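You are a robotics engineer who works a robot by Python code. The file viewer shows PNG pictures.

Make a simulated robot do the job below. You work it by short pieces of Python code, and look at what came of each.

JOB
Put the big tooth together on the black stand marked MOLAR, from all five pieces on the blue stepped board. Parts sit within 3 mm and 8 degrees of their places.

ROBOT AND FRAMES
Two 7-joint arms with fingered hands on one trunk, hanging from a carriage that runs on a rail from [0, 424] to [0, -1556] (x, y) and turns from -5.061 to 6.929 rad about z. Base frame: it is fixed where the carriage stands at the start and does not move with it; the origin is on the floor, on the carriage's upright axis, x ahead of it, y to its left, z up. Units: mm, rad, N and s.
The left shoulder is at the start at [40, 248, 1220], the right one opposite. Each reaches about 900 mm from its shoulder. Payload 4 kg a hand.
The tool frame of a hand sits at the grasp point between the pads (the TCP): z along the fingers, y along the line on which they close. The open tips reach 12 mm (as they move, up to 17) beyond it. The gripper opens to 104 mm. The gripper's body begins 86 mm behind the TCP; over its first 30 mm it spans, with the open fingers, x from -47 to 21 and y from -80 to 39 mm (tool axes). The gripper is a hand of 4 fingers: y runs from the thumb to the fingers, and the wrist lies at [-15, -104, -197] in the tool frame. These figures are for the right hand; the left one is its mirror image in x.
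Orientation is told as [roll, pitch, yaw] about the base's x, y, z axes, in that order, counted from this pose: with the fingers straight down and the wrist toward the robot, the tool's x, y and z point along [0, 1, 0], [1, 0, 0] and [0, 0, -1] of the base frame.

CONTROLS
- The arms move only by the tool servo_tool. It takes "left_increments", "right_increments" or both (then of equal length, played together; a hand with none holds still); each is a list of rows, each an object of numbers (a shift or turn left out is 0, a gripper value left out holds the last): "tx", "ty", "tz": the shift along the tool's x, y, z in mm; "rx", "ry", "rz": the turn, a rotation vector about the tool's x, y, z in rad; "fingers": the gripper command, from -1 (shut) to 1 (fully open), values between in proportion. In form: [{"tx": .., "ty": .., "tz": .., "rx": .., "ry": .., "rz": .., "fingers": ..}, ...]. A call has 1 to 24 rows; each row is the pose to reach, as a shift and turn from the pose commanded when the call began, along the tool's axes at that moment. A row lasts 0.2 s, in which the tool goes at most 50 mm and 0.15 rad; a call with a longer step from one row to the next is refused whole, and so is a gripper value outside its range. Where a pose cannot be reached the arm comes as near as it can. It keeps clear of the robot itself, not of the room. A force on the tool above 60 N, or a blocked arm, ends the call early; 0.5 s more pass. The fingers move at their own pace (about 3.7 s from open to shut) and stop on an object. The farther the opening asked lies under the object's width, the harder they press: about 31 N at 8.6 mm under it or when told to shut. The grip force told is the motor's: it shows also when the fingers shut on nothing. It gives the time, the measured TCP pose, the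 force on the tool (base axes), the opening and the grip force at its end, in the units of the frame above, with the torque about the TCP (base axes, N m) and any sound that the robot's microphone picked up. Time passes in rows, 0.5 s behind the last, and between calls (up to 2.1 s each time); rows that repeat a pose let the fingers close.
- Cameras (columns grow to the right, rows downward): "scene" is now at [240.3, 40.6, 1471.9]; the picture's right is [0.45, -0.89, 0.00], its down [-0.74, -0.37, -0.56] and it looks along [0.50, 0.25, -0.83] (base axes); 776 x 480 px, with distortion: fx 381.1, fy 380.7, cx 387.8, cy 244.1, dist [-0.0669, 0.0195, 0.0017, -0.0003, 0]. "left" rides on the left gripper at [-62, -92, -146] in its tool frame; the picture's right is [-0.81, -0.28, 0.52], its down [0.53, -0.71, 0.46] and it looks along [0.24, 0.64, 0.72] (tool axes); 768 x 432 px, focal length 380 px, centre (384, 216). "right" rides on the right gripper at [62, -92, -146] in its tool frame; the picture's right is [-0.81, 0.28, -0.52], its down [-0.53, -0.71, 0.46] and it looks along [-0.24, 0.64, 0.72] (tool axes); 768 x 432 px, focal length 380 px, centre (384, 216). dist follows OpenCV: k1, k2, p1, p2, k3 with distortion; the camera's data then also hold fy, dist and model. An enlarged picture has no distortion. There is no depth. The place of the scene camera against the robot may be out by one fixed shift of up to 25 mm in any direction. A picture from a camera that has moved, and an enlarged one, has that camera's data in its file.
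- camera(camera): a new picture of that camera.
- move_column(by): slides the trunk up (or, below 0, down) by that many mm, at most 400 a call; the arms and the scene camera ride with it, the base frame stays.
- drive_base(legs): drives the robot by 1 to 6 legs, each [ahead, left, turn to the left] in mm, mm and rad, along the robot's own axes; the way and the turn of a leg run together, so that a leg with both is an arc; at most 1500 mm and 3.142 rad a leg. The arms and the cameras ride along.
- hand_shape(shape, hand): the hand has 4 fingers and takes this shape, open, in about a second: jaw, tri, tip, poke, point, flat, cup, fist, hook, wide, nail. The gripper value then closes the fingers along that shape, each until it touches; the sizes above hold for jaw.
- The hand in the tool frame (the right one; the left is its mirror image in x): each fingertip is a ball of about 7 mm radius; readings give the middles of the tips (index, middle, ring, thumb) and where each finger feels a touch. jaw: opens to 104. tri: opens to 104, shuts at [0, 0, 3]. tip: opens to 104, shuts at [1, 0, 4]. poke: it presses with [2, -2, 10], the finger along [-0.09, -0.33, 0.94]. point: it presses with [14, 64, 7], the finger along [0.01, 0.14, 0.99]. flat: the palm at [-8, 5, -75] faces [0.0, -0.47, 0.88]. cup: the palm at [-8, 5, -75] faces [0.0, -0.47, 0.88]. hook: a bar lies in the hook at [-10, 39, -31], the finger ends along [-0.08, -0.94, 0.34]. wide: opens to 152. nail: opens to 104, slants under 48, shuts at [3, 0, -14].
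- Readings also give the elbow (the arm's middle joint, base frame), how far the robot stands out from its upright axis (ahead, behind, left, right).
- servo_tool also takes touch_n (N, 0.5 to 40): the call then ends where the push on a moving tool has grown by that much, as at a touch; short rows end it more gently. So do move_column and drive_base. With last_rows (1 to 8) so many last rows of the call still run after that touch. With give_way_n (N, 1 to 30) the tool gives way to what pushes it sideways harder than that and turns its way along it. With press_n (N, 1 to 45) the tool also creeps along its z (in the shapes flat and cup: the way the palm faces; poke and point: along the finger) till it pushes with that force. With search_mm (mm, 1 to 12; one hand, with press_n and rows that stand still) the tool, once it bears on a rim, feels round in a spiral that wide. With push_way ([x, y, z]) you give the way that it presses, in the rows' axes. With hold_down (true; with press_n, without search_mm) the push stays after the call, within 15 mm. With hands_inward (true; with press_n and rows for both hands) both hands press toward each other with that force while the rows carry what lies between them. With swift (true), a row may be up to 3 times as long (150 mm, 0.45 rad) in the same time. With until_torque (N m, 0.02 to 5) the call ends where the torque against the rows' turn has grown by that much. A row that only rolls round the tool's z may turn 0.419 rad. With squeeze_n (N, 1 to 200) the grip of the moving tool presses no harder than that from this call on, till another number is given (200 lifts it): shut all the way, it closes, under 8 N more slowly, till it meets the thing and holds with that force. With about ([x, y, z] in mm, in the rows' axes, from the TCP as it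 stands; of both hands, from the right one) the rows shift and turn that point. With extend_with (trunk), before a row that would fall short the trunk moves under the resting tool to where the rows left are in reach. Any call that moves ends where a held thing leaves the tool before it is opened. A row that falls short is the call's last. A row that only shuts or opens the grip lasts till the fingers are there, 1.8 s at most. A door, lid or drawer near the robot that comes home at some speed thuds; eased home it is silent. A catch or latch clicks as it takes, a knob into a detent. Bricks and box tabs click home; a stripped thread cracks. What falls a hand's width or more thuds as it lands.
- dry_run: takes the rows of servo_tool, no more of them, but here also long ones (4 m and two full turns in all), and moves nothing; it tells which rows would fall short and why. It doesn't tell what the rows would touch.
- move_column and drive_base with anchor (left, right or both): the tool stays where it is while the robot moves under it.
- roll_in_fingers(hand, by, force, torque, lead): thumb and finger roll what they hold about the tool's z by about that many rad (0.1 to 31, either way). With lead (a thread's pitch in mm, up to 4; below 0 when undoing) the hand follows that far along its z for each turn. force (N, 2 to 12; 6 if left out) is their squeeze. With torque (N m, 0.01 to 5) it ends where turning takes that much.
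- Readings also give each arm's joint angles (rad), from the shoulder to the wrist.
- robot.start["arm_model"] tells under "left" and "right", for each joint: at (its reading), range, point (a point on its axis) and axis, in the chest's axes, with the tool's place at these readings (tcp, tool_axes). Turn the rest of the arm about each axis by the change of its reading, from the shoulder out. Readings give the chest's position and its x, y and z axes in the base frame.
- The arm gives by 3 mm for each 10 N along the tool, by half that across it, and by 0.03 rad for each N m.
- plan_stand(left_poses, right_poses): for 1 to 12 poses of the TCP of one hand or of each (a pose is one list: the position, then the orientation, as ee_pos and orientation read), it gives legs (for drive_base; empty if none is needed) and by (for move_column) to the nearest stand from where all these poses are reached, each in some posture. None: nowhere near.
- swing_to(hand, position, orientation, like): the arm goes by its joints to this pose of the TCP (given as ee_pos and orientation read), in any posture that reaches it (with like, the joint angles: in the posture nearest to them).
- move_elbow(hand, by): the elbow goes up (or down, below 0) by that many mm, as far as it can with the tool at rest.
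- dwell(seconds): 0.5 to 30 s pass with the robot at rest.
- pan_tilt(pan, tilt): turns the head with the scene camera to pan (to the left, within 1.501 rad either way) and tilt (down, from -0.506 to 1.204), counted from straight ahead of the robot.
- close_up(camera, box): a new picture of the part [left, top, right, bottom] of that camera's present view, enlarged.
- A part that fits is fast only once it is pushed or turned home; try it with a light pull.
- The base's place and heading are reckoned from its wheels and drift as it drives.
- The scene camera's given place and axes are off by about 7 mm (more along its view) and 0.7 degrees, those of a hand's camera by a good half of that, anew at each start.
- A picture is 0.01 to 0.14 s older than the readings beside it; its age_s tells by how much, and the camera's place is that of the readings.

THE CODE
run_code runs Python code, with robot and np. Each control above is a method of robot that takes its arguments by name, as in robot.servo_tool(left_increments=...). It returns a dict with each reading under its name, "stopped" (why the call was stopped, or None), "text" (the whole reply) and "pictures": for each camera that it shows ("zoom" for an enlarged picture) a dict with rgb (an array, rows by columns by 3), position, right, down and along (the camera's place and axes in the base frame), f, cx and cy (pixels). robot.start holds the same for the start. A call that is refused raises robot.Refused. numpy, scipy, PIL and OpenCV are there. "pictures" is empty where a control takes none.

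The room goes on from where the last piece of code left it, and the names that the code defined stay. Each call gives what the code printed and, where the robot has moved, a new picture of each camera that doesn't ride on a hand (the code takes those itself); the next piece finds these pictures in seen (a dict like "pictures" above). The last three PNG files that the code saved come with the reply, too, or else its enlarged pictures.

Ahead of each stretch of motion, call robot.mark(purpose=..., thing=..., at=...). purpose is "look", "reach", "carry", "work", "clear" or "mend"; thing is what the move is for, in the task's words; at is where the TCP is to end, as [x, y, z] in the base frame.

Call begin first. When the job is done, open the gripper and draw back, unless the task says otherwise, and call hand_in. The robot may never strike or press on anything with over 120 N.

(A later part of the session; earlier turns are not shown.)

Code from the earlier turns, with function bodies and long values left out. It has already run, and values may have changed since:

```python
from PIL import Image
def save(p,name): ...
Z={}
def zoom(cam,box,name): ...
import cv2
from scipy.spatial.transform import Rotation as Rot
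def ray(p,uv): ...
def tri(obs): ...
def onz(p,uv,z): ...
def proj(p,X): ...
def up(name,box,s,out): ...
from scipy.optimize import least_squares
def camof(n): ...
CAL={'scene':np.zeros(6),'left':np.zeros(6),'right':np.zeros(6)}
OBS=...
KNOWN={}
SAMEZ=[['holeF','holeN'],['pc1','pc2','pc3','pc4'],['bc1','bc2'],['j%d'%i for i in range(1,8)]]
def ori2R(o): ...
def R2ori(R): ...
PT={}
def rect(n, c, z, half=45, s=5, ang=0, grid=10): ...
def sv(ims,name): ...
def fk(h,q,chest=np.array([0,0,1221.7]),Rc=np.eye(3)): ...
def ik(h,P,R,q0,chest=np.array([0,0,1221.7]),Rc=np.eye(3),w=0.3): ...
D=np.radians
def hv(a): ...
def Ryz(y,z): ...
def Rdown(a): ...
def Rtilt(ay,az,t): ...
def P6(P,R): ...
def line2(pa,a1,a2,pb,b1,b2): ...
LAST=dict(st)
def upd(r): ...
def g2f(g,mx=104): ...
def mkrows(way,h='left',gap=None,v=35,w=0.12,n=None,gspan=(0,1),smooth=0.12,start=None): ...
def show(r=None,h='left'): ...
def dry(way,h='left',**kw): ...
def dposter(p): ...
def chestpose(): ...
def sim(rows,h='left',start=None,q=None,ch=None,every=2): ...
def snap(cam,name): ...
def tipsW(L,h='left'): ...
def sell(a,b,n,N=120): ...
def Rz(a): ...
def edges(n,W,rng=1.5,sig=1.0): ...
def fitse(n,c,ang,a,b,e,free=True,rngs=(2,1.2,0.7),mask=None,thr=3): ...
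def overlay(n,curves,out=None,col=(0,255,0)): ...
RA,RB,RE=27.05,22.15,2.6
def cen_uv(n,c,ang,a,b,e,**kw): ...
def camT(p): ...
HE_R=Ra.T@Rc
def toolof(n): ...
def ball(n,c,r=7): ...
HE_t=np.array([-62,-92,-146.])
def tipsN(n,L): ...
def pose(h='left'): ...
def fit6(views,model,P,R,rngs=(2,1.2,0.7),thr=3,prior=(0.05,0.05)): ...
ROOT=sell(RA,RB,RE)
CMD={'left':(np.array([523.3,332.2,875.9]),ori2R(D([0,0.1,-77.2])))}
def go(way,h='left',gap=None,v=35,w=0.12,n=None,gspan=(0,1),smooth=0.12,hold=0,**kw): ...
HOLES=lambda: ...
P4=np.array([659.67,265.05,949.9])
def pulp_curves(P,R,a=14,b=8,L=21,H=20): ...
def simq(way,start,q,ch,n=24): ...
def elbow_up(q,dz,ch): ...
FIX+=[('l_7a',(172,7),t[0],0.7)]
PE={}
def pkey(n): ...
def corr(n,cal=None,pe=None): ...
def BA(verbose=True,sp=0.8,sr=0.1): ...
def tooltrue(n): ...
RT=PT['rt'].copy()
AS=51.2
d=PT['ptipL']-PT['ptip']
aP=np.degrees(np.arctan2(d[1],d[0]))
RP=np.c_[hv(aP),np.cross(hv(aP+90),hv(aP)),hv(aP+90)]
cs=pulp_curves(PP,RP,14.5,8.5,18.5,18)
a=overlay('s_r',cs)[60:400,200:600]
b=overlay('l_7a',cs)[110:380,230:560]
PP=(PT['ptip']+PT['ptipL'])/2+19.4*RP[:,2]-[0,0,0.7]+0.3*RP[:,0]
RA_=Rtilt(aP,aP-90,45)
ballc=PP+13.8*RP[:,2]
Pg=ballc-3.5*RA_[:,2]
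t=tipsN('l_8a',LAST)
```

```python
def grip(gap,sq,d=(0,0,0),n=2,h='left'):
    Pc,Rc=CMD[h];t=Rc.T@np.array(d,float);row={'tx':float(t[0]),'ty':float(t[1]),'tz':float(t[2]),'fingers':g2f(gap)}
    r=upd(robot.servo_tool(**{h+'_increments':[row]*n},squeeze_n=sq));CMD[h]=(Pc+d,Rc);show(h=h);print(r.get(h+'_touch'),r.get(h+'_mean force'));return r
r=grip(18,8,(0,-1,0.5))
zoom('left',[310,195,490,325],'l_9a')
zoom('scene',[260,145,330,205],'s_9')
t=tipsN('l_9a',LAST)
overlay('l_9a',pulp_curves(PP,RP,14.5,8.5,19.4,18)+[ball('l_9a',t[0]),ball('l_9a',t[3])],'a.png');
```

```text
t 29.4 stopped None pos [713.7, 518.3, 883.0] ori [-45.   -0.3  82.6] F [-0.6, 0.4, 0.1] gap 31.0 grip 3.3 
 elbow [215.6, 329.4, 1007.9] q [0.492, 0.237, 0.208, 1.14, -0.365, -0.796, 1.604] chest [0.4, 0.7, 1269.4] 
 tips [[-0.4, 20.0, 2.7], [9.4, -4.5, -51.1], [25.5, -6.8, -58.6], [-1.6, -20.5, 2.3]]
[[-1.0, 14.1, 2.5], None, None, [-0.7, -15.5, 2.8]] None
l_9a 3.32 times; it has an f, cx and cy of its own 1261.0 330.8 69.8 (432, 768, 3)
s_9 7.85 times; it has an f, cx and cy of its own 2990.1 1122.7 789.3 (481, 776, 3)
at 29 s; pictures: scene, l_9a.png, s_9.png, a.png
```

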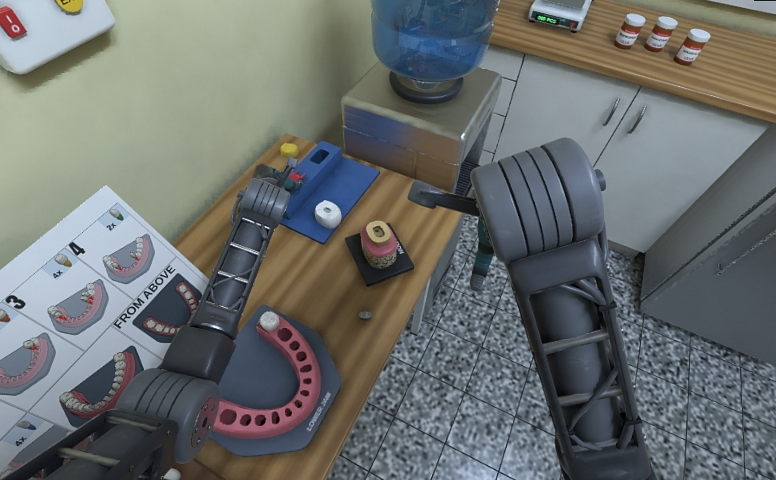

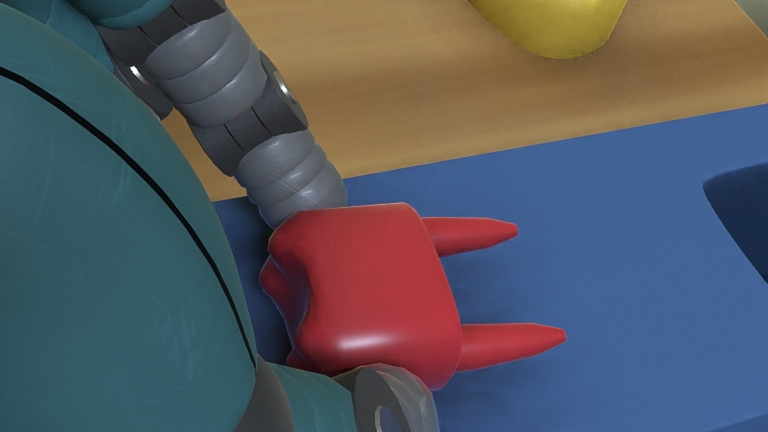

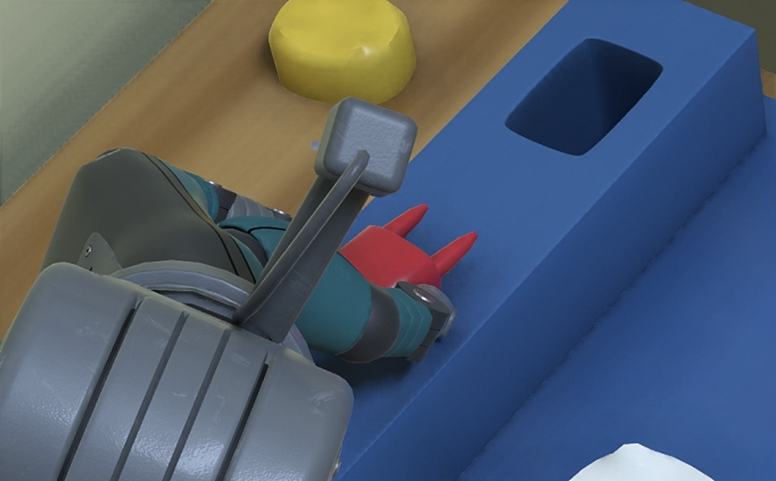

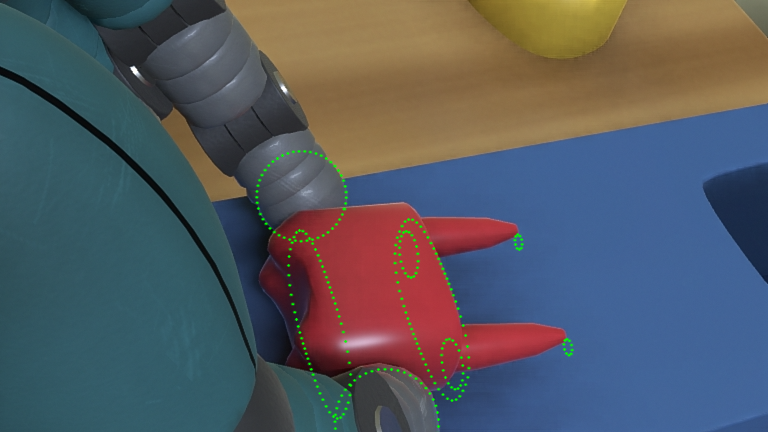

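```python
robot.mark(purpose='carry',thing='red pulp piece of the big tooth',at=[659,265,915])
Pc,Rc=CMD['left'];Pm=np.array([690,395,965.])
r=go([(Pc+[0,0,32],Rc),(Pm,Rdown(-23))],v=14,w=0.125,smooth=0.08)
snap('left','l_10')
zoom('left',[310,195,490,325],'l_10a')
RA2=Rtilt(AS-180,AS-90,45);Ph=RT+[0,0,40]
r=dry([(Ph+[0,0,20],RA2),(RT+[0,0,8],RA2)],start=CMD['left'],w=0.125)
```

```text
t 34.4 stopped None pos [688.2, 395.8, 965.5] ori [  0.3  -0.1 -22.9] F [-0.4, 0.4, -0.2] gap 26.6 grip 4.0 
 elbow [249.2, 436.5, 1104.8] q [0.803, 0.656, -0.398, 1.141, 0.991, -1.19, -0.396] chest [0.2, 0.7, 1269.7] 
 tips [[0.0, 19.6, 3.9], [8.9, -4.0, -55.1], [25.1, -6.3, -61.7], [0.4, -20.1, 2.6]]
left_touch [[0.5, 14.6, 3.6], None, None, [0.3, -13.6, 3.0]]
l_10a 3.32 times; it has an f, cx and cy of its own 1261.0 330.8 69.8 (432, 768, 3)
22 every row is in reach
left fingertips at the last pose, as now bent (base frame): [[650.0, 246.0, 912.0], [637.0, 286.0, 960.0], [643.0, 285.0, 976.0], [674.0, 278.0, 913.0]]
at 34 s; pictures: scene, l_10.png, l_10a.png
```

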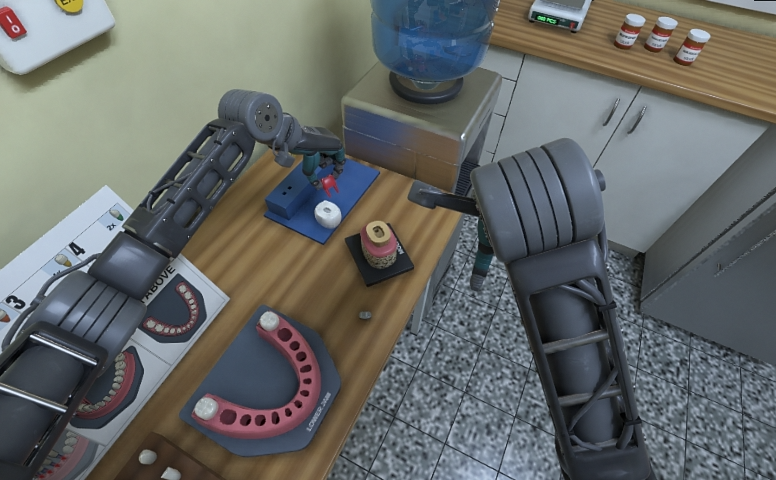

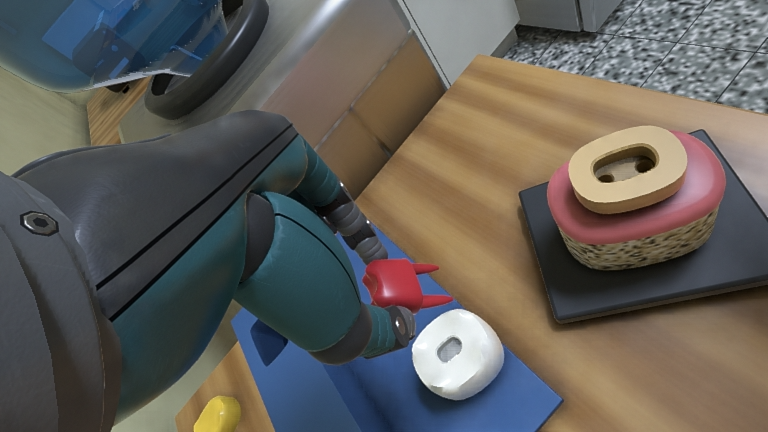

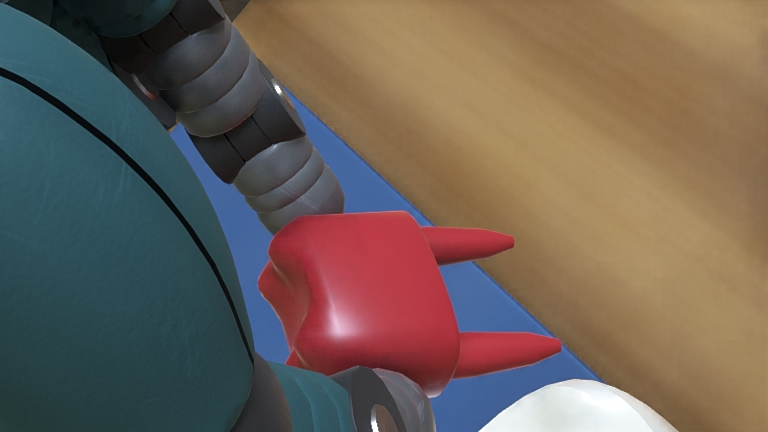

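```python
zoom('left',[400,300,520,410],'l_10w')
zoom('left',[540,110,740,280],'l_10s')
zoom('left',[170,380,260,432],'l_10y')
zoom('scene',[305,160,355,230],'s_10')
snap('right','r_10')
Image.open('l_10w.png').save('a.png')
```

```text
l_10w 3.93 times; it has an f, cx and cy of its own 1490.3 85.5 -329.9 (432, 768, 3)
l_10s 2.54 times; it has an f, cx and cy of its own 964.3 -207.8 269.4 (432, 768, 3)
l_10y 8.31 times; it has an f, cx and cy of its own 3152.6 1788.0 -1362.5 (432, 768, 3)
s_10 6.80 times; it has an f, cx and cy of its own 2592.9 783.1 577.3 (481, 776, 3)
at 34 s; pictures: s_10.png, r_10.png, a.png
```

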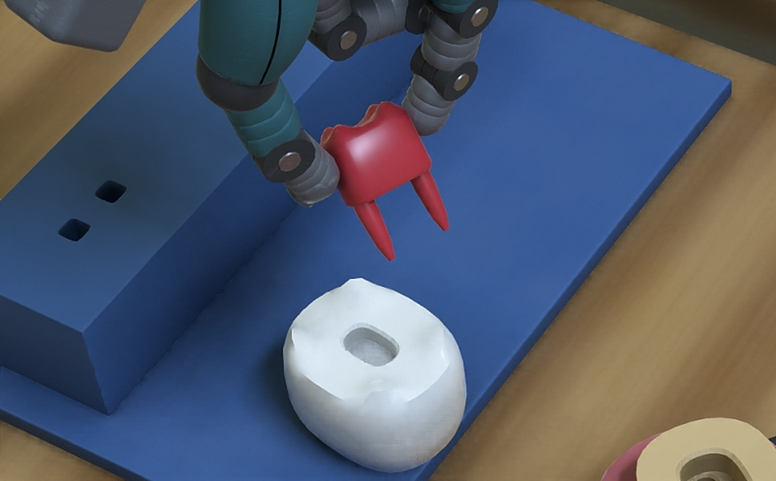

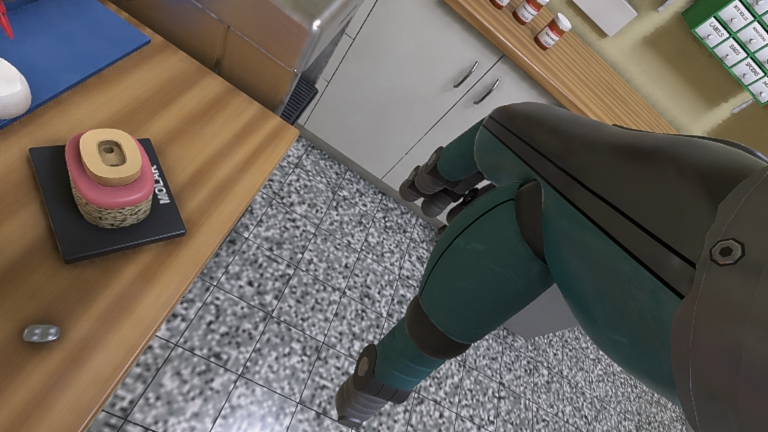

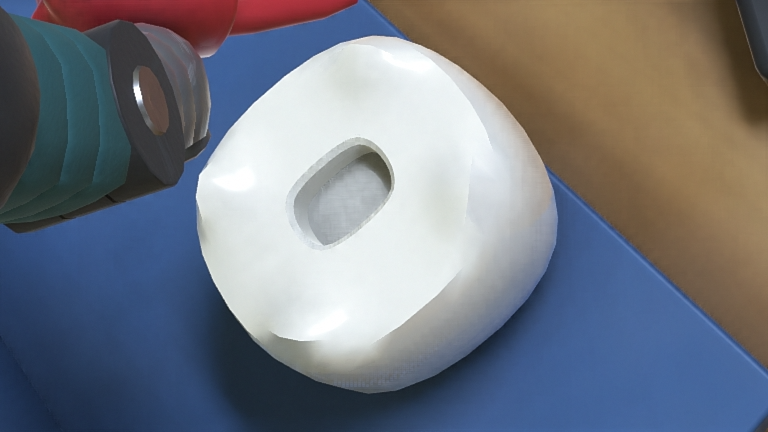

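```python
OBS['white']+=[('l_10w',(340.5,193)),('s_10',(371,345))]
OBS['rt'].append(cen_uv('l_10s',RT,AS,RA,RB,RE,free=False,rngs=(3,2,1.2,0.7)))
OBS['q1']=[('l_10a',(560,345)),('s_10',(392,259))];OBS['q2']=[('l_10a',(513,242)),('s_10',(446,229))]
OBS['pin6']=[('l_10w',(150,100)),('s_10',(289,161))]
OBS['h1'].append(('s_10',(110.5,191)));OBS['h2'].append(('s_10',(74,229.5)));OBS['sc'].append(('s_10',(82,332)));OBS['bc2'].append(('s_10',(732,79)))
BA(False);RT=PT['rt'].copy();print(RT,PT['white'],PT['q1'],PT['q2'],np.linalg.norm(PT['q1']-PT['q2']),tooltrue('l_10a')[0],CAL['left'])
def redcont(n):
    im=np.asarray(Z[n]['rgb']).astype(float);im=cv2.resize(im,None,fx=2,fy=2,interpolation=cv2.INTER_LINEAR)
    m=((im[...,0]>1.65*im[...,1])&(im[...,0]>1.3*im[...,2])&(im[...,2]>0.8*im[...,1])).astype(np.uint8)
    cs,_=cv2.findContours(m,cv2.RETR_EXTERNAL,cv2.CHAIN_APPROX_NONE);c=max(cs,key=cv2.contourArea)[:,0]/2.-0.25
    return c[::max(1,len(c)//220)]
def sdpoly(H,X):
    A=H;B=np.roll(H,-1,0);E=B-A;V=X[:,None]-A[None];t=np.clip((V*E).sum(2)/(E*E).sum(1),0,1);d=np.linalg.norm(V-t[...,None]*E,axis=2).min(1)
    cr=E[None,:,0]*V[...,1]-E[None,:,1]*V[...,0];ins=(cr>=0).all(1)|(cr<=0).all(1);return np.where(ins,-d,d)
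from scipy.spatial import ConvexHull
def pulp_parts(s):
    a,b,e,L,r0,r1,rt=s
    ps=[np.r_[sell(a,b,e,40),sell(a,b,e,40)+[0,0,18]]]
    for k in(1,-1): ps.append(np.r_[sell(r0,r0,2,16)+[10*k,0,0],sell(r1,r1,2,16)+[10*k,0,-L+5],sell(rt,rt,2,12)+[10*k,0,-L]])
    return ps
def hulls(n,parts,P,R):
    p=corr(n);out=[]
    for q in parts: u=proj(p,q@R.T+P);out.append(u[ConvexHull(u).vertices])
    return out
def fitpulp(views,P,R,shape,fs=False):
    data=[]
    for n,C in views:
        p=corr(n);sc=p['f']/((P-p['position'])@p['along']);data.append((n,C,sc))
    def f(x):
        R2=Rot.from_rotvec(D(x[3:6])).as_matrix()@R;parts=pulp_parts(shape+x[6:])
        return np.r_[np.concatenate([np.min([sdpoly(H,C) for H in hulls(n,parts,P+x[:3],R2)],0)/sc for n,C,sc in data]),x[:6]*0.03,x[6:]*(0.1 if fs else 0)]
    g=f if fs else (lambda y:f(np.r_[y,np.zeros(7)]));x=np.zeros(13 if fs else 6)
    for fsx in(1.5,0.5,0.15): s=least_squares(g,x,loss='cauchy',f_scale=fsx,diff_step=None);x=s.x
    print('res',np.median(np.abs(s.fun)).round(2),x.round(2));return P+x[:3],Rot.from_rotvec(D(x[3:6])).as_matrix()@R,(shape+x[6:] if fs else shape)
def drawh(n,parts,P,R,C=None):
    im=np.asarray(Z[n]['rgb']).astype(np.uint8).copy()
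    for H in hulls(n,parts,P,R): cv2.polylines(im,[(H*8).round().astype(np.int32)],True,(0,255,0),1,cv2.LINE_AA,3)
    if C is not None:
        for u in C: im[int(round(u[1])),int(round(u[0]))]=(255,255,0)
    return im
SH=np.array([14.5,8.5,2.6,19.4,3.4,2.3,0.9])
c1=redcont('s_r');c1=c1[c1[:,0]*0.62-c1[:,1]*0.78>8];c2=redcont('l_7a');c2=c2[c2[:,0]>np.where(c2[:,1]>250,355,305)]
PPl,RPl,SH=fitpulp([('s_r',c1),('l_7a',c2)],PP,RP,SH,True);print(PPl,RPl,SH)
Pt,Rt=tooltrue('l_10a');Pa,Ra=np.array([714,518.3,883.]),RA_
Pi=Pt+Rt@(Ra.T@(PP-Pa));Ri=Rt@Ra.T@RP
c3=redcont('l_10a');c3=c3[(c3[:,0]>np.where(c3[:,1]>300,440,310))];c4=redcont('s_10');c4=c4[c4[:,1]+0.5*c4[:,0]>325]
Ph_,Rh_,_=fitpulp([('l_10a',c3),('s_10',c4)],Pi,Ri,SH)
offP=Rt.T@(Ph_-Pt);offR=Rt.T@Rh_;print(offP,offR,np.degrees(Rot.from_matrix(offR@(Ra.T@RP).T).as_rotvec()),'ball in pulp',offR.T@([0,0,3.3]-offP))
sv([drawh('l_10a',pulp_parts(SH),Ph_,Rh_,c3),drawh('s_10',pulp_parts(SH),Ph_,Rh_,c4)[:432]],'a.png')
```

```text
l_10s [658.391 262.681  50.61   27.051  22.152   2.629] 0.05 120
[659.538 263.001 906.822] [690.439 409.281 861.409] [671.34  379.399 937.239] [689.585 371.671 936.602] 19.824454275496713 [689.454 395.34  966.02 ] [-0.564  1.829 -2.198  0.005  0.008  0.003]
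res 0.05 [-1.62 -0.57  1.58  0.56  1.53  0.45 -0.45  0.1   0.36  0.56  0.08 -0.06  0.04]
[731.004 514.98  880.148] [[ 0.126 -0.027 -0.992]
 [ 0.992  0.01   0.126]
 [ 0.006 -1.     0.028]] [14.054  8.603  2.963 19.957  3.482  2.236  0.94 ]
res 0.06 [ 0.56  1.36  3.13  3.9   0.77 -0.1 ]
[-8.68  -0.256 13.328] [[-0.001  0.747  0.665]
 [ 0.999 -0.025  0.03 ]
 [ 0.039  0.665 -0.746]] [2.227 3.298 0.117] ball in pulp [-0.142 -0.192 13.263]
at 34 s; pictures: a.png
```

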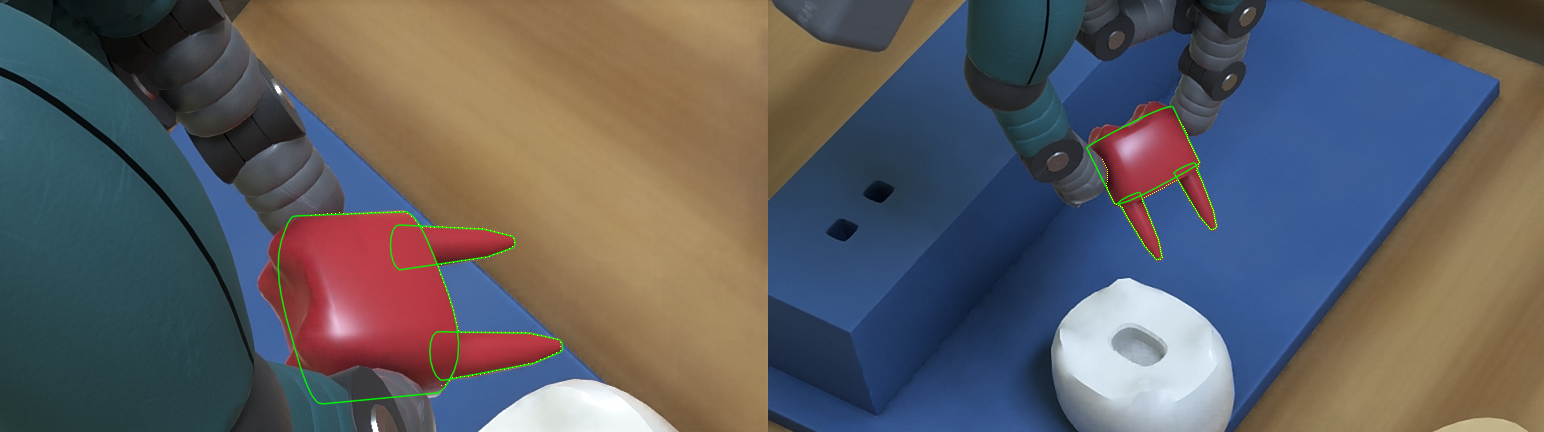

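```python
RPt=Rz(AS-180);Rtool=RPt@offR.T;Ptool=RT+[0,0,25]-Rtool@offP;print(Ptool,np.degrees(R2ori(Rtool)))
r=go([(Ptool+[0,8,22],Rot.from_matrix([Rtool,CMD['left'][1]]).mean([0.93,0.07]).as_matrix()),(Ptool,Rtool)],w=0.125,v=14,smooth=0.07,hold=1)
snap('left','l_11')
zoom('left',[340,190,580,370],'l_11a')
zoom('scene',[335,190,425,265],'s_11')
zoom('right',[40,80,180,200],'r_11')
```

```text
[657.849 264.707 947.547] [  41.723   -1.699 -130.244]
t 38.8 stopped None pos [657.5, 265.5, 947.5] ori [  41.5   -1.4 -129.9] F [0.1, 0.1, -0.2] gap 26.6 grip 4.3 
 elbow [286.8, 387.7, 1106.1] q [0.888, 0.485, -0.414, 0.827, 1.571, -1.639, -2.498] chest [0.4, 0.7, 1269.7] 
 tips [[0.0, 19.6, 3.9], [8.9, -4.0, -55.1], [25.1, -6.3, -61.7], [0.4, -20.1, 2.6]]
left_touch [[0.0, 14.6, 4.3], None, None, [-0.3, -13.4, 3.1]]
l_11a 2.40 times; it has an f, cx and cy of its own 910.8 201.6 62.4 (432, 768, 3)
s_11 6.39 times; it has an f, cx and cy of its own 2434.2 437.9 347.0 (481, 776, 3)
r_11 3.60 times; it has an f, cx and cy of its own 1366.1 1370.4 489.6 (432, 768, 3)
at 39 s; pictures: scene, l_11a.png, s_11.png, r_11.png
```

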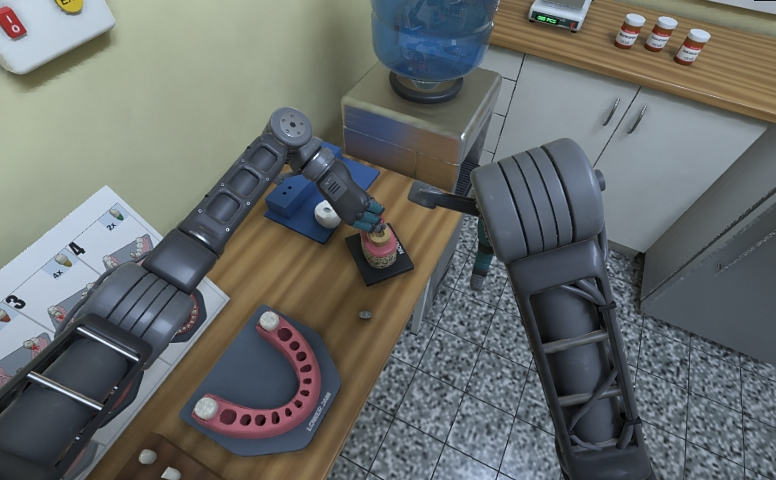

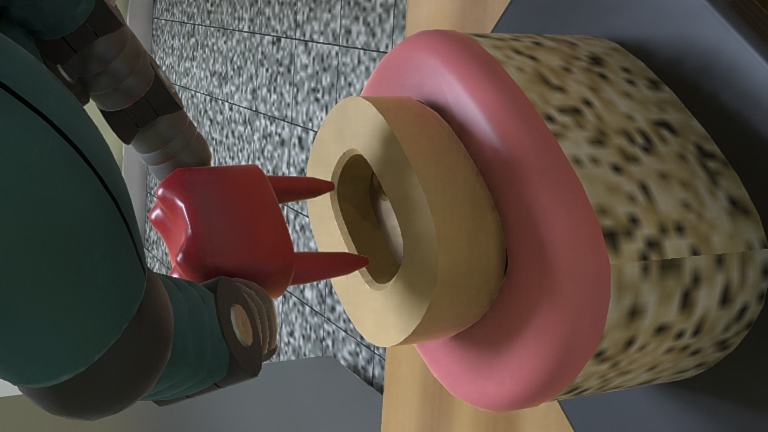

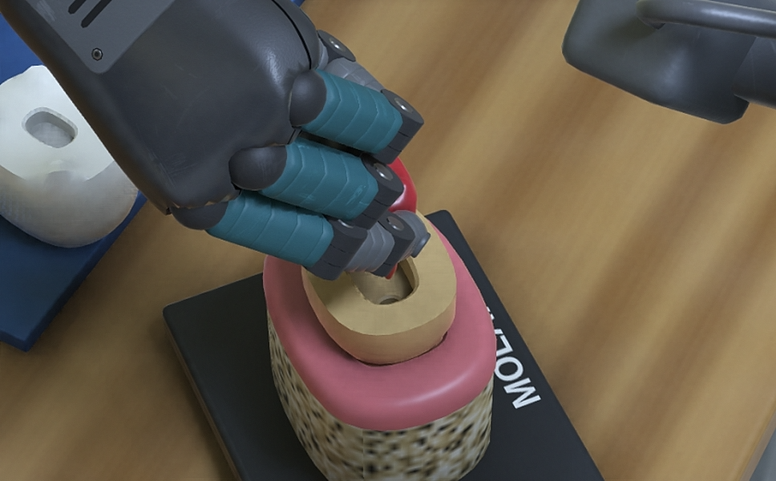

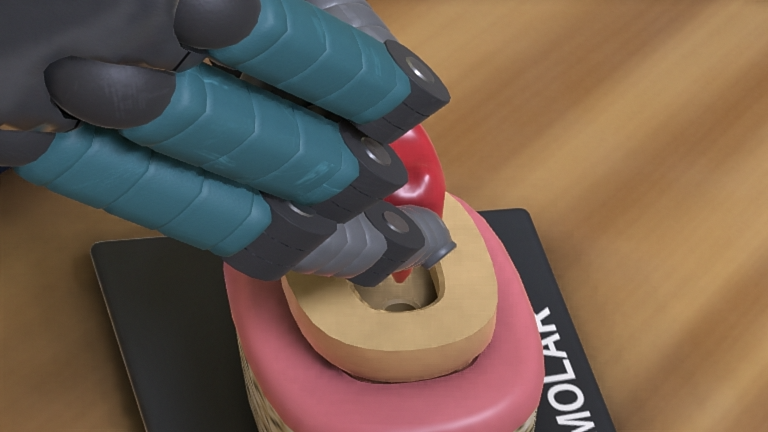

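```python
OBS['rt'].append(cen_uv('l_11a',RT,AS,RA,RB,RE,free=False,rngs=(3,2,1.2,0.7),thr=2))
OBS['rt'].append(cen_uv('s_11',RT,AS,RA,RB,RE,free=False,mask=lambda E:(E[:,1]>285)|(E[:,0]>435)))
OBS['rt'].append(cen_uv('r_11',RT,AS,RA,RB,RE,free=False,mask=lambda E:(E[:,1]>285)|(E[:,0]>455)))
OBS['q3']=[('l_11a',(333,187)),('r_11',(400,280)),('s_11',(389,276.5))]
BA(False);RT=PT['rt'].copy();Pt,Rt=tooltrue('l_11a');print(RT,Pt,CAL['left'][:3],np.degrees(CAL['left'][3:]))
RS=Rz(AS);print('near tip in root frame',RS.T@(PT['q3']-RT))
c3=redcont('l_11a') 
im=Z['l_11a']['rgb'];Z['l_tmp2']=dict(Z['l_11a']);m=np.asarray(im).copy();m[:,372:]=0;m[:150]=0;Z['l_tmp2']['rgb']=m
c3=redcont('l_tmp2');c3=c3[(c3[:,0]>np.where(c3[:,1]>230,280,185))]
Pi,Ri=Pt+Rt@offP,Rt@offR
Ph_,Rh_,_=fitpulp([('l_11a',c3)],Pi,Ri,SH)
for P,R in((Pi,Ri),(Ph_,Rh_)): print(RS.T@(P-RT),np.degrees(Rot.from_matrix(RS.T@R@Rz(180)).as_rotvec()),[RS.T@(P+R@[10*k,0,-20]-RT) for k in (1,-1)])
sv([drawh('l_11a',pulp_parts(SH),Pi,Ri,proj(corr('l_11a'),ROOT@RS.T+RT)),drawh('r_11',pulp_parts(SH),Pi,Ri,proj(corr('r_11'),ROOT@RS.T+RT))],'a.png')
```

```text
l_11a [658.959 261.888  51.233  27.05   22.15    2.6  ] 0.07 110
s_11 [659.889 263.708  51.141  27.05   22.149   2.599] 0.08 66
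r_11 [659.781 262.351  51.372  27.05   22.149   2.6  ] 0.07 71
[659.113 262.944 907.242] [657.92  265.545 947.353] [-0.544  1.844 -2.453] [0.287 0.479 0.162]
near tip in root frame [-8.829 -0.106  3.846]
res 0.19 [ 1.17 -3.92 -0.98 -6.17 -1.89 -3.37]
[ 1.125  0.24  24.374] [ 0.241 -0.387  0.253] [array([-8.74 ,  0.28 ,  4.308]), array([11.26 ,  0.368,  4.443])]
[-1.197 -3.13  23.396] [-5.098  3.242 -3.109] [array([-12.344,  -4.308,   4.048]), array([ 7.595, -5.441,  2.967])]
at 39 s; pictures: a.png
```

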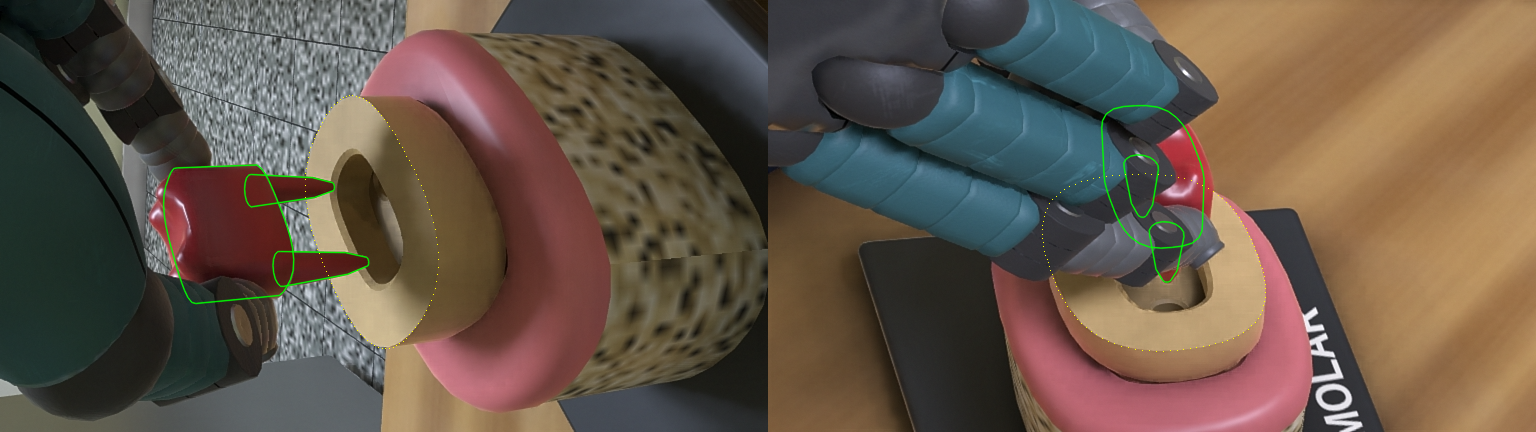

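```python
zoom('right',[85,108,140,168],'r_11b')
zoom('scene',[365,208,400,243],'s_11b')
zoom('left',[340,235,480,325],'l_11b')
sv([drawh('l_11b',pulp_parts(SH),Pi,Ri),drawh('r_11b',pulp_parts(SH),Pi,Ri)],'a.png')
sv([drawh('s_11b',pulp_parts(SH),Pi,Ri)],'b.png')
sv([np.asarray(Z['r_11b']['rgb']).astype(np.uint8),np.asarray(Z['l_11b']['rgb']).astype(np.uint8)],'c.png')
```

```text
r_11b 7.20 times; it has an f, cx and cy of its own 2732.3 2338.8 777.6 (432, 768, 3)
s_11b 13.73 times; it has an f, cx and cy of its own 5230.9 461.3 496.4 (481, 776, 3)
l_11b 4.80 times; it has an f, cx and cy of its own 1821.5 259.2 -91.2 (432, 768, 3)
at 39 s; pictures: a.png, b.png, c.png
```

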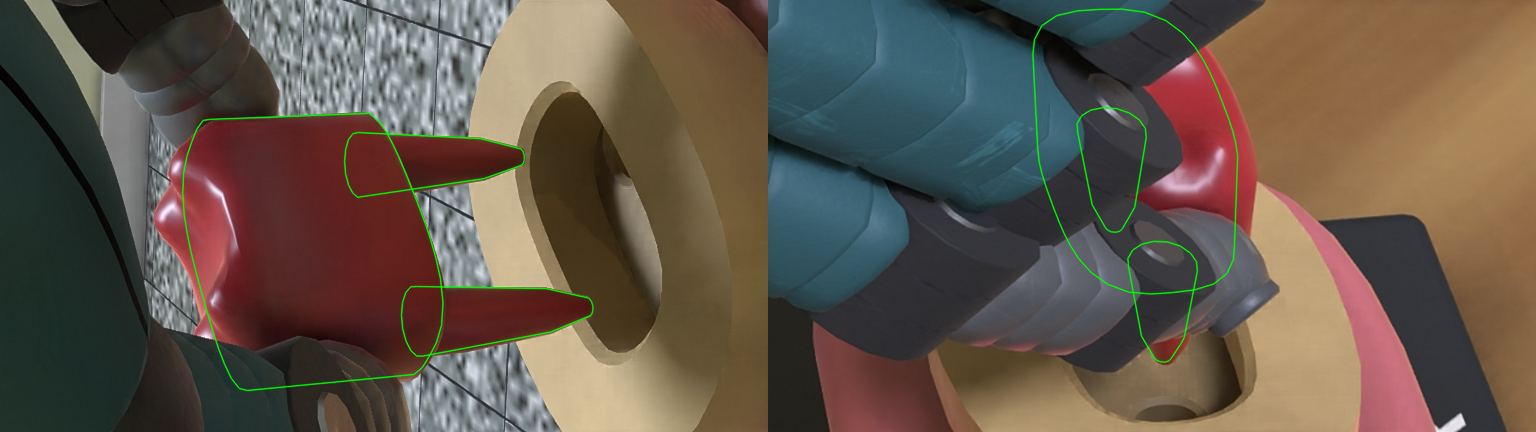

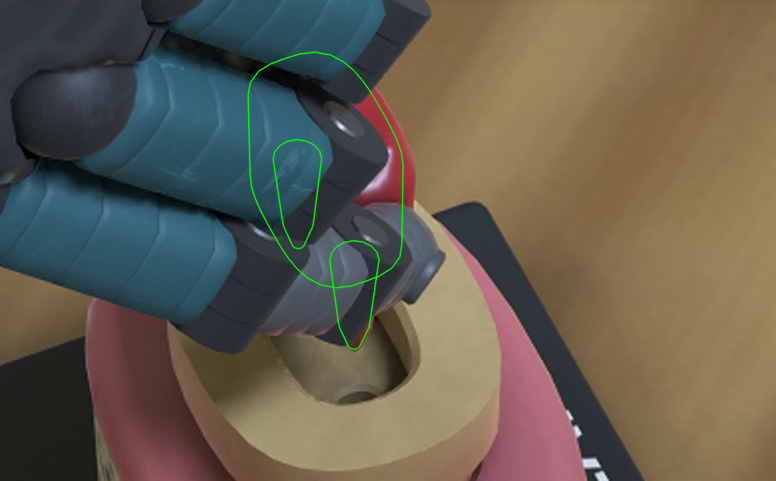

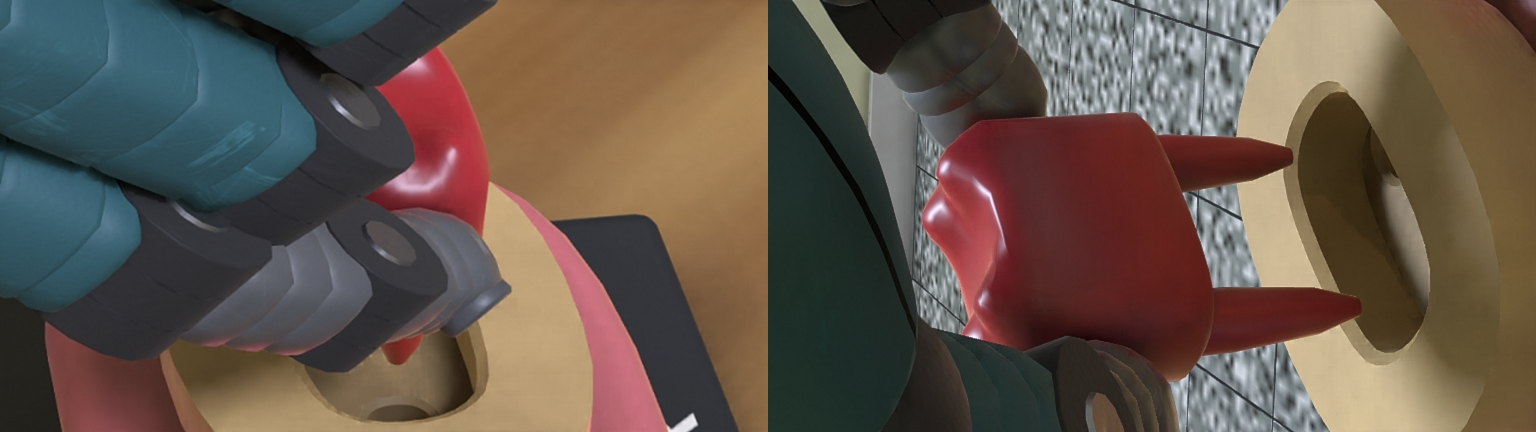

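```python
def redall(n,box):
    im=np.asarray(Z[n]['rgb']).astype(float)
    m=((im[...,0]>1.65*im[...,1])&(im[...,0]>1.3*im[...,2])&(im[...,2]>0.75*im[...,1])).astype(np.uint8)
    cs,_=cv2.findContours(m,cv2.RETR_EXTERNAL,cv2.CHAIN_APPROX_NONE);c=np.concatenate([k[:,0] for k in cs if len(k)>15]).astype(float)
    return c[(c[:,0]>box[0])&(c[:,1]>box[1])&(c[:,0]<box[2])&(c[:,1]<box[3])]
cl=np.r_[redall('l_11b',(215,100,610,280)),redall('l_11b',(415,280,610,400))][::5]
cr=np.r_[redall('r_11b',(450,80,495,228))[::3]+[0.5,0],redall('r_11b',(380,347,425,370))]
cs_=np.r_[redall('s_11b',(392,120,420,203))[::2]+[0.5,0]]
Ph_,Rh_,_=fitpulp([('l_11b',cl),('r_11b',cr),('s_11b',cs_)],Pi,Ri,SH)
for P,R in((Pi,Ri),(Ph_,Rh_)): print(RS.T@(P-RT),np.degrees(Rot.from_matrix(RS.T@R@Rz(180)).as_rotvec()),[RS.T@(P+R@[10*k,0,-20]-RT) for k in (1,-1)])
print('ball in pulp',Rh_.T@(Pt+Rt@[0,0,3.3]-Ph_))
sv([drawh('l_11b',pulp_parts(SH),Ph_,Rh_,cl),drawh('r_11b',pulp_parts(SH),Ph_,Rh_,np.r_[cr,proj(corr('r_11b'),ball('r_11b',Pt+Rt@LAST['left_fingertips'][0]))])],'a.png')
```

```text
res 0.17 [ 0.38 -1.2   0.25  2.41  0.26 -0.16]
[ 1.125  0.24  24.374] [ 0.241 -0.387  0.253] [array([-8.74 ,  0.28 ,  4.308]), array([11.26 ,  0.368,  4.443])]
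[ 0.425 -0.809 24.62 ] [ 1.946 -2.106  0.086] [array([-8.834, -0.138,  4.278]), array([11.152, -0.12 ,  5.013])]
ball in pulp [-1.231 -1.624 12.935]
at 39 s; pictures: a.png
```

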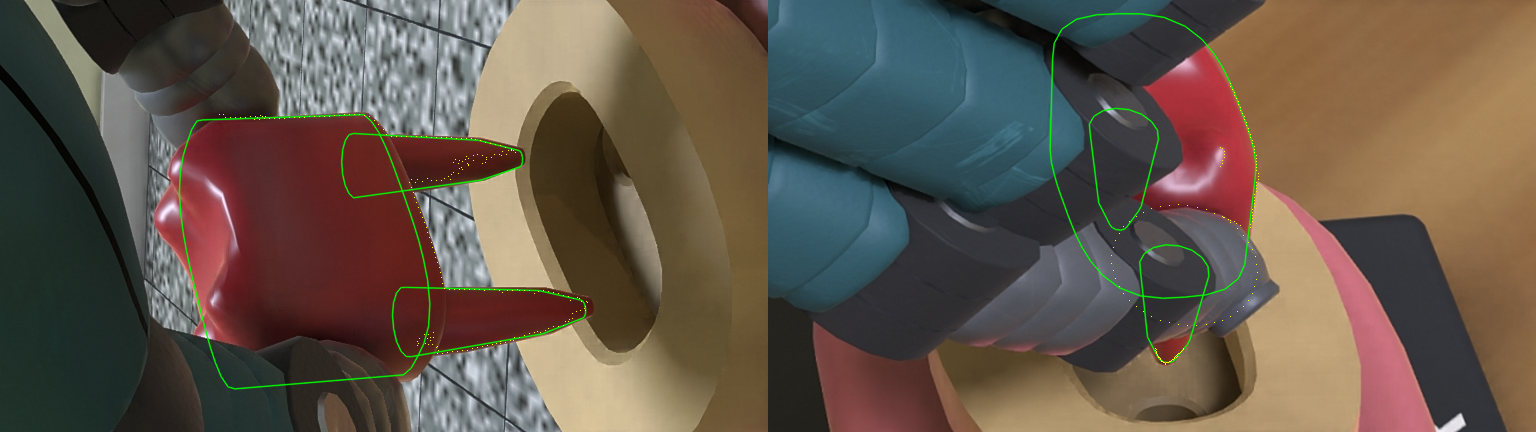

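```python
Pc,Rc=CMD['left']
Pb=RT+RS@[0.9,-0.9,24.4];dR=Rot.from_rotvec(RS@D([-2.0,0.6,0])).as_matrix()
def tgt(z): return (RT+[0,0,z]+dR@(Pc-Pb),dR@Rc)
r=go([tgt(14),tgt(-4.5)],v=3.5,touch_n=3,smooth=0.05)
zoom('left',[340,225,500,335],'l_12b')
zoom('right',[70,110,160,190],'r_12b')
```

```text
t 41.4 stopped None pos [655.9, 265.4, 920.2] ori [  43.6   -1.8 -130. ] F [-0.8, 0.0, 1.3] gap 26.6 grip 3.5 
 elbow [281.0, 383.7, 1097.0] q [0.855, 0.469, -0.396, 0.777, 1.578, -1.609, -2.588] chest [0.5, 0.8, 1269.7] 
 tips [[0.0, 19.6, 3.9], [8.9, -4.0, -55.1], [25.1, -6.3, -61.7], [0.4, -20.1, 2.6]]
left_touch [[0.3, 15.1, 3.6], None, None, [-1.0, -17.3, 5.7]]
l_12b 3.93 times; it has an f, cx and cy of its own 1490.3 242.6 -35.3 (432, 768, 3)
r_12b 5.40 times; it has an f, cx and cy of its own 2049.2 1836.6 572.4 (432, 768, 3)
at 41 s; pictures: scene, l_12b.png, r_12b.png
```

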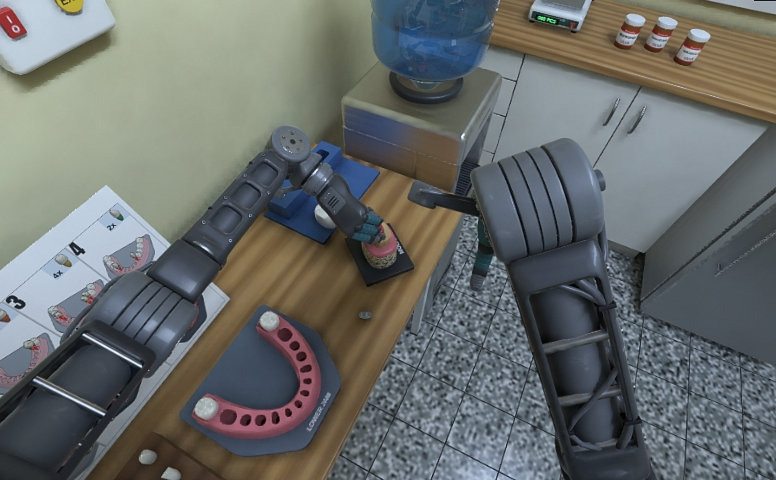

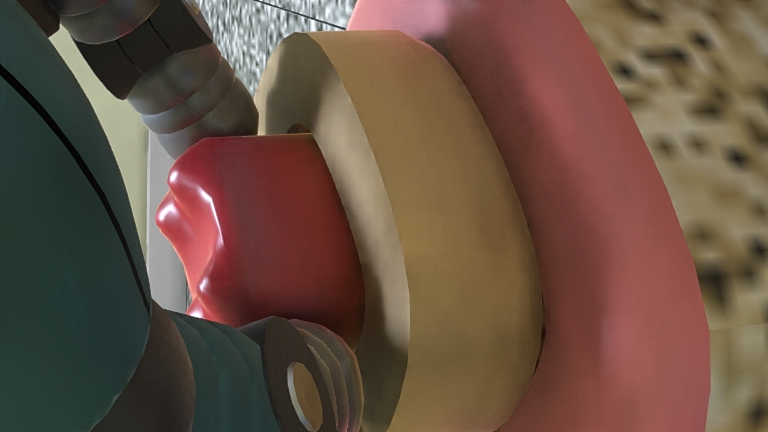

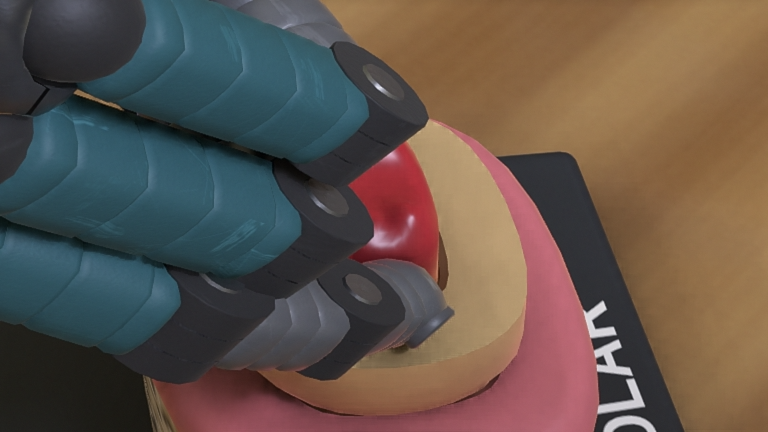

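```python
robot.mark(purpose='clear',thing='red pulp piece of the big tooth',at=[656,265,921])
r=grip(42,8,(0,0,1.0),n=2)
zoom('left',[340,225,500,335],'l_13b')
zoom('right',[70,110,160,190],'r_13b')
sv([drawh('l_13b',pulp_parts(SH),RT-[0,0,10.2],RS,proj(corr('l_13b'),ROOT@RS.T+RT).clip(0,431)),drawh('r_13b',pulp_parts(SH),RT-[0,0,10.2],RS)],'a.png')
```

```text
t 42.7 stopped None pos [655.8, 265.4, 920.1] ori [  43.6   -1.9 -130. ] F [-0.3, -1.1, -0.5] gap 42.8 grip 0.0 
 elbow [281.0, 383.7, 1097.0] q [0.857, 0.469, -0.396, 0.775, 1.578, -1.609, -2.588] chest [0.4, 0.7, 1269.7] 
 tips [[-0.1, 27.4, 3.9], [8.7, -3.9, -47.6], [25.1, -7.0, -55.4], [0.6, -29.4, 3.6]]
None None
l_13b 3.93 times; it has an f, cx and cy of its own 1490.3 242.6 -35.3 (432, 768, 3)
r_13b 5.40 times; it has an f, cx and cy of its own 2049.2 1836.6 572.4 (432, 768, 3)
at 43 s; pictures: scene, l_13b.png, r_13b.png, a.png
```

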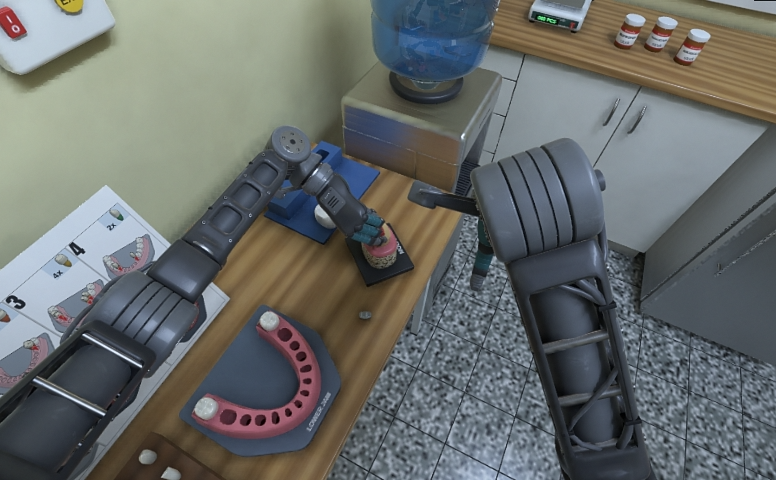

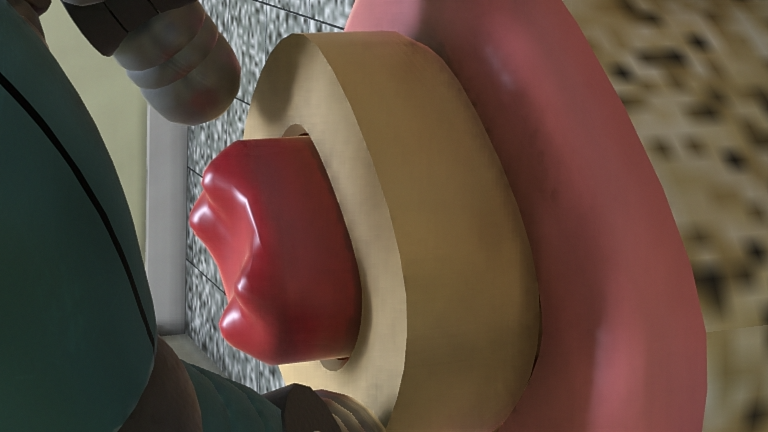

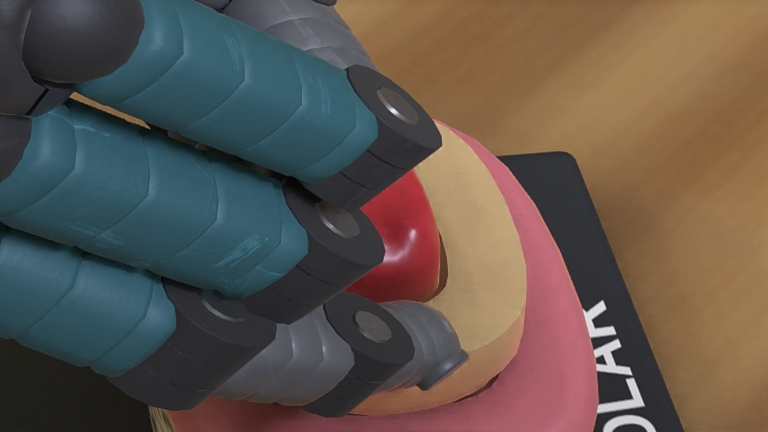

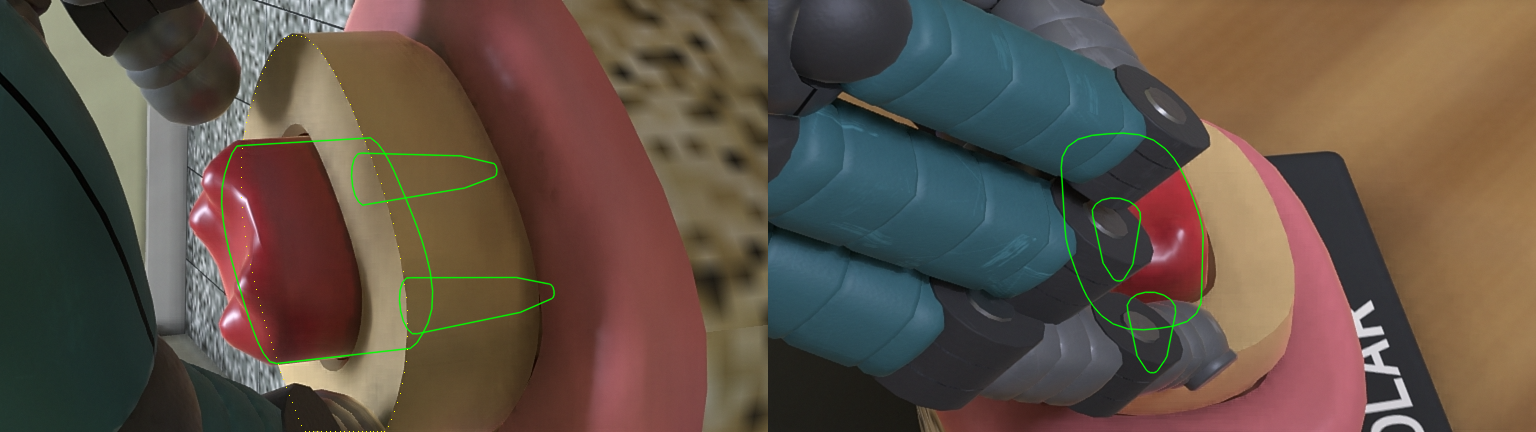

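```python
# chamber floor depth: floor outline drawn at 8, 9, 10 mm
a=overlay('l_2a',[sell(14.8,9.3,2.9,90)@Rz(12.7).T+PT['root']-[0,0,z] for z in (9,)])[100:330,270:500]
b=overlay('l_1a',[sell(14.8,9.3,2.9,90)@Rz(12.7).T+PT['root']-[0,0,z] for z in (9,)])[80:310,260:490]
sv([cv2.resize(x,None,fx=3,fy=3,interpolation=cv2.INTER_CUBIC) for x in (a,b)],'a.png')
def ycont(n):
    im=np.asarray(Z[n]['rgb']).astype(np.uint8);h=cv2.cvtColor(cv2.GaussianBlur(im,(3,3),0),cv2.COLOR_RGB2HSV)
    m=((h[...,0]>=21)&(h[...,0]<34)&(h[...,1]>140)).astype(np.uint8);m=cv2.morphologyEx(m,cv2.MORPH_OPEN,np.ones((3,3),np.uint8))
    cs,_=cv2.findContours(m,cv2.RETR_EXTERNAL,cv2.CHAIN_APPROX_NONE);c=max(cs,key=cv2.contourArea)[:,0].astype(float);c=c[(c[:,1]<im.shape[0]-2)&(c[:,1]>1)]
    return c[::max(1,len(c)//150)]
def yparts(s):
    a,b,e,a1,b1,h1,a2,b2,h2=s
    return [np.r_[sell(a,b,e,48),sell(a1,b1,e,48)+[0,0,h1],sell(a2,b2,e,48)+[0,0,h2]]]
def fitsil(views,P,R,partf,shape,fs=False,pw=(0.03,0.03,0.03,30,30,0.03),scales=(1.5,0.5,0.2)):
    data=[];P=np.array(P,float);ns=len(shape)
    for n,C in views:
        p=corr(n);data.append((n,C,p['f']/((P-p['position'])@p['along'])))
    def f(x):
        R2=Rot.from_rotvec(D(x[3:6])).as_matrix()@R;parts=partf(shape+x[6:])
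        return np.r_[np.concatenate([np.min([sdpoly(H,C) for H in hulls(n,parts,P+x[:3],R2)],0)/sc for n,C,sc in data]),x[6:]*0.1]
    free=[i for i in range(6) if pw[i]<10]+(list(range(6,6+ns)) if fs else [])
    def full(y): x=np.zeros(6+ns);x[free]=y;return x
    y=np.zeros(len(free))
    for fsx in scales: s=least_squares(lambda y:np.r_[f(full(y)),full(y)[:6]*pw],y,loss='cauchy',f_scale=fsx,max_nfev=40);y=s.x
    x=full(y);R2=Rot.from_rotvec(D(x[3:6])).as_matrix()@R
    print('res',np.median(np.abs(s.fun)).round(2),(P+x[:3]).round(2),Rot.from_matrix(R2).as_euler('xyz',degrees=True).round(1),(shape+x[6:]).round(1));return P+x[:3],R2,shape+x[6:]
YV=[(n,ycont(n)) for n in ('l_7y','s_y','l_10y')]
y0=tri([(corr(n),c.mean(0)) for n,c in YV[:2]])[0];print(y0,PT['tc2'],PT['bc2'],PT['sc2'])
y0=onz(corr('l_7y'),YV[0][1].mean(0),831)
PY,RY,SY=fitsil(YV,[y0[0],y0[1],820],Rz(110),yparts,np.array([22,17,2.6,21,16,15,18,13,22.]),True,pw=(0.03,0.03,30,30,30,0.03))
sv([drawh(n,yparts(SY),PY,RY,c)[:432,150:600] for n,c in YV],'b.png')
```

```text
[835.195 623.336 835.938] [908.742 691.917 817.678] [886.229 377.204 826.408] [877.306 542.182 870.069]
res 0.25 [844.45 630.46 820.  ] [  0.    0.  101.8] [23.1 20.1  2.6 22.8 20.4 15.3  7.3  1.2 31.4]
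at 43 s; pictures: a.png, b.png
```

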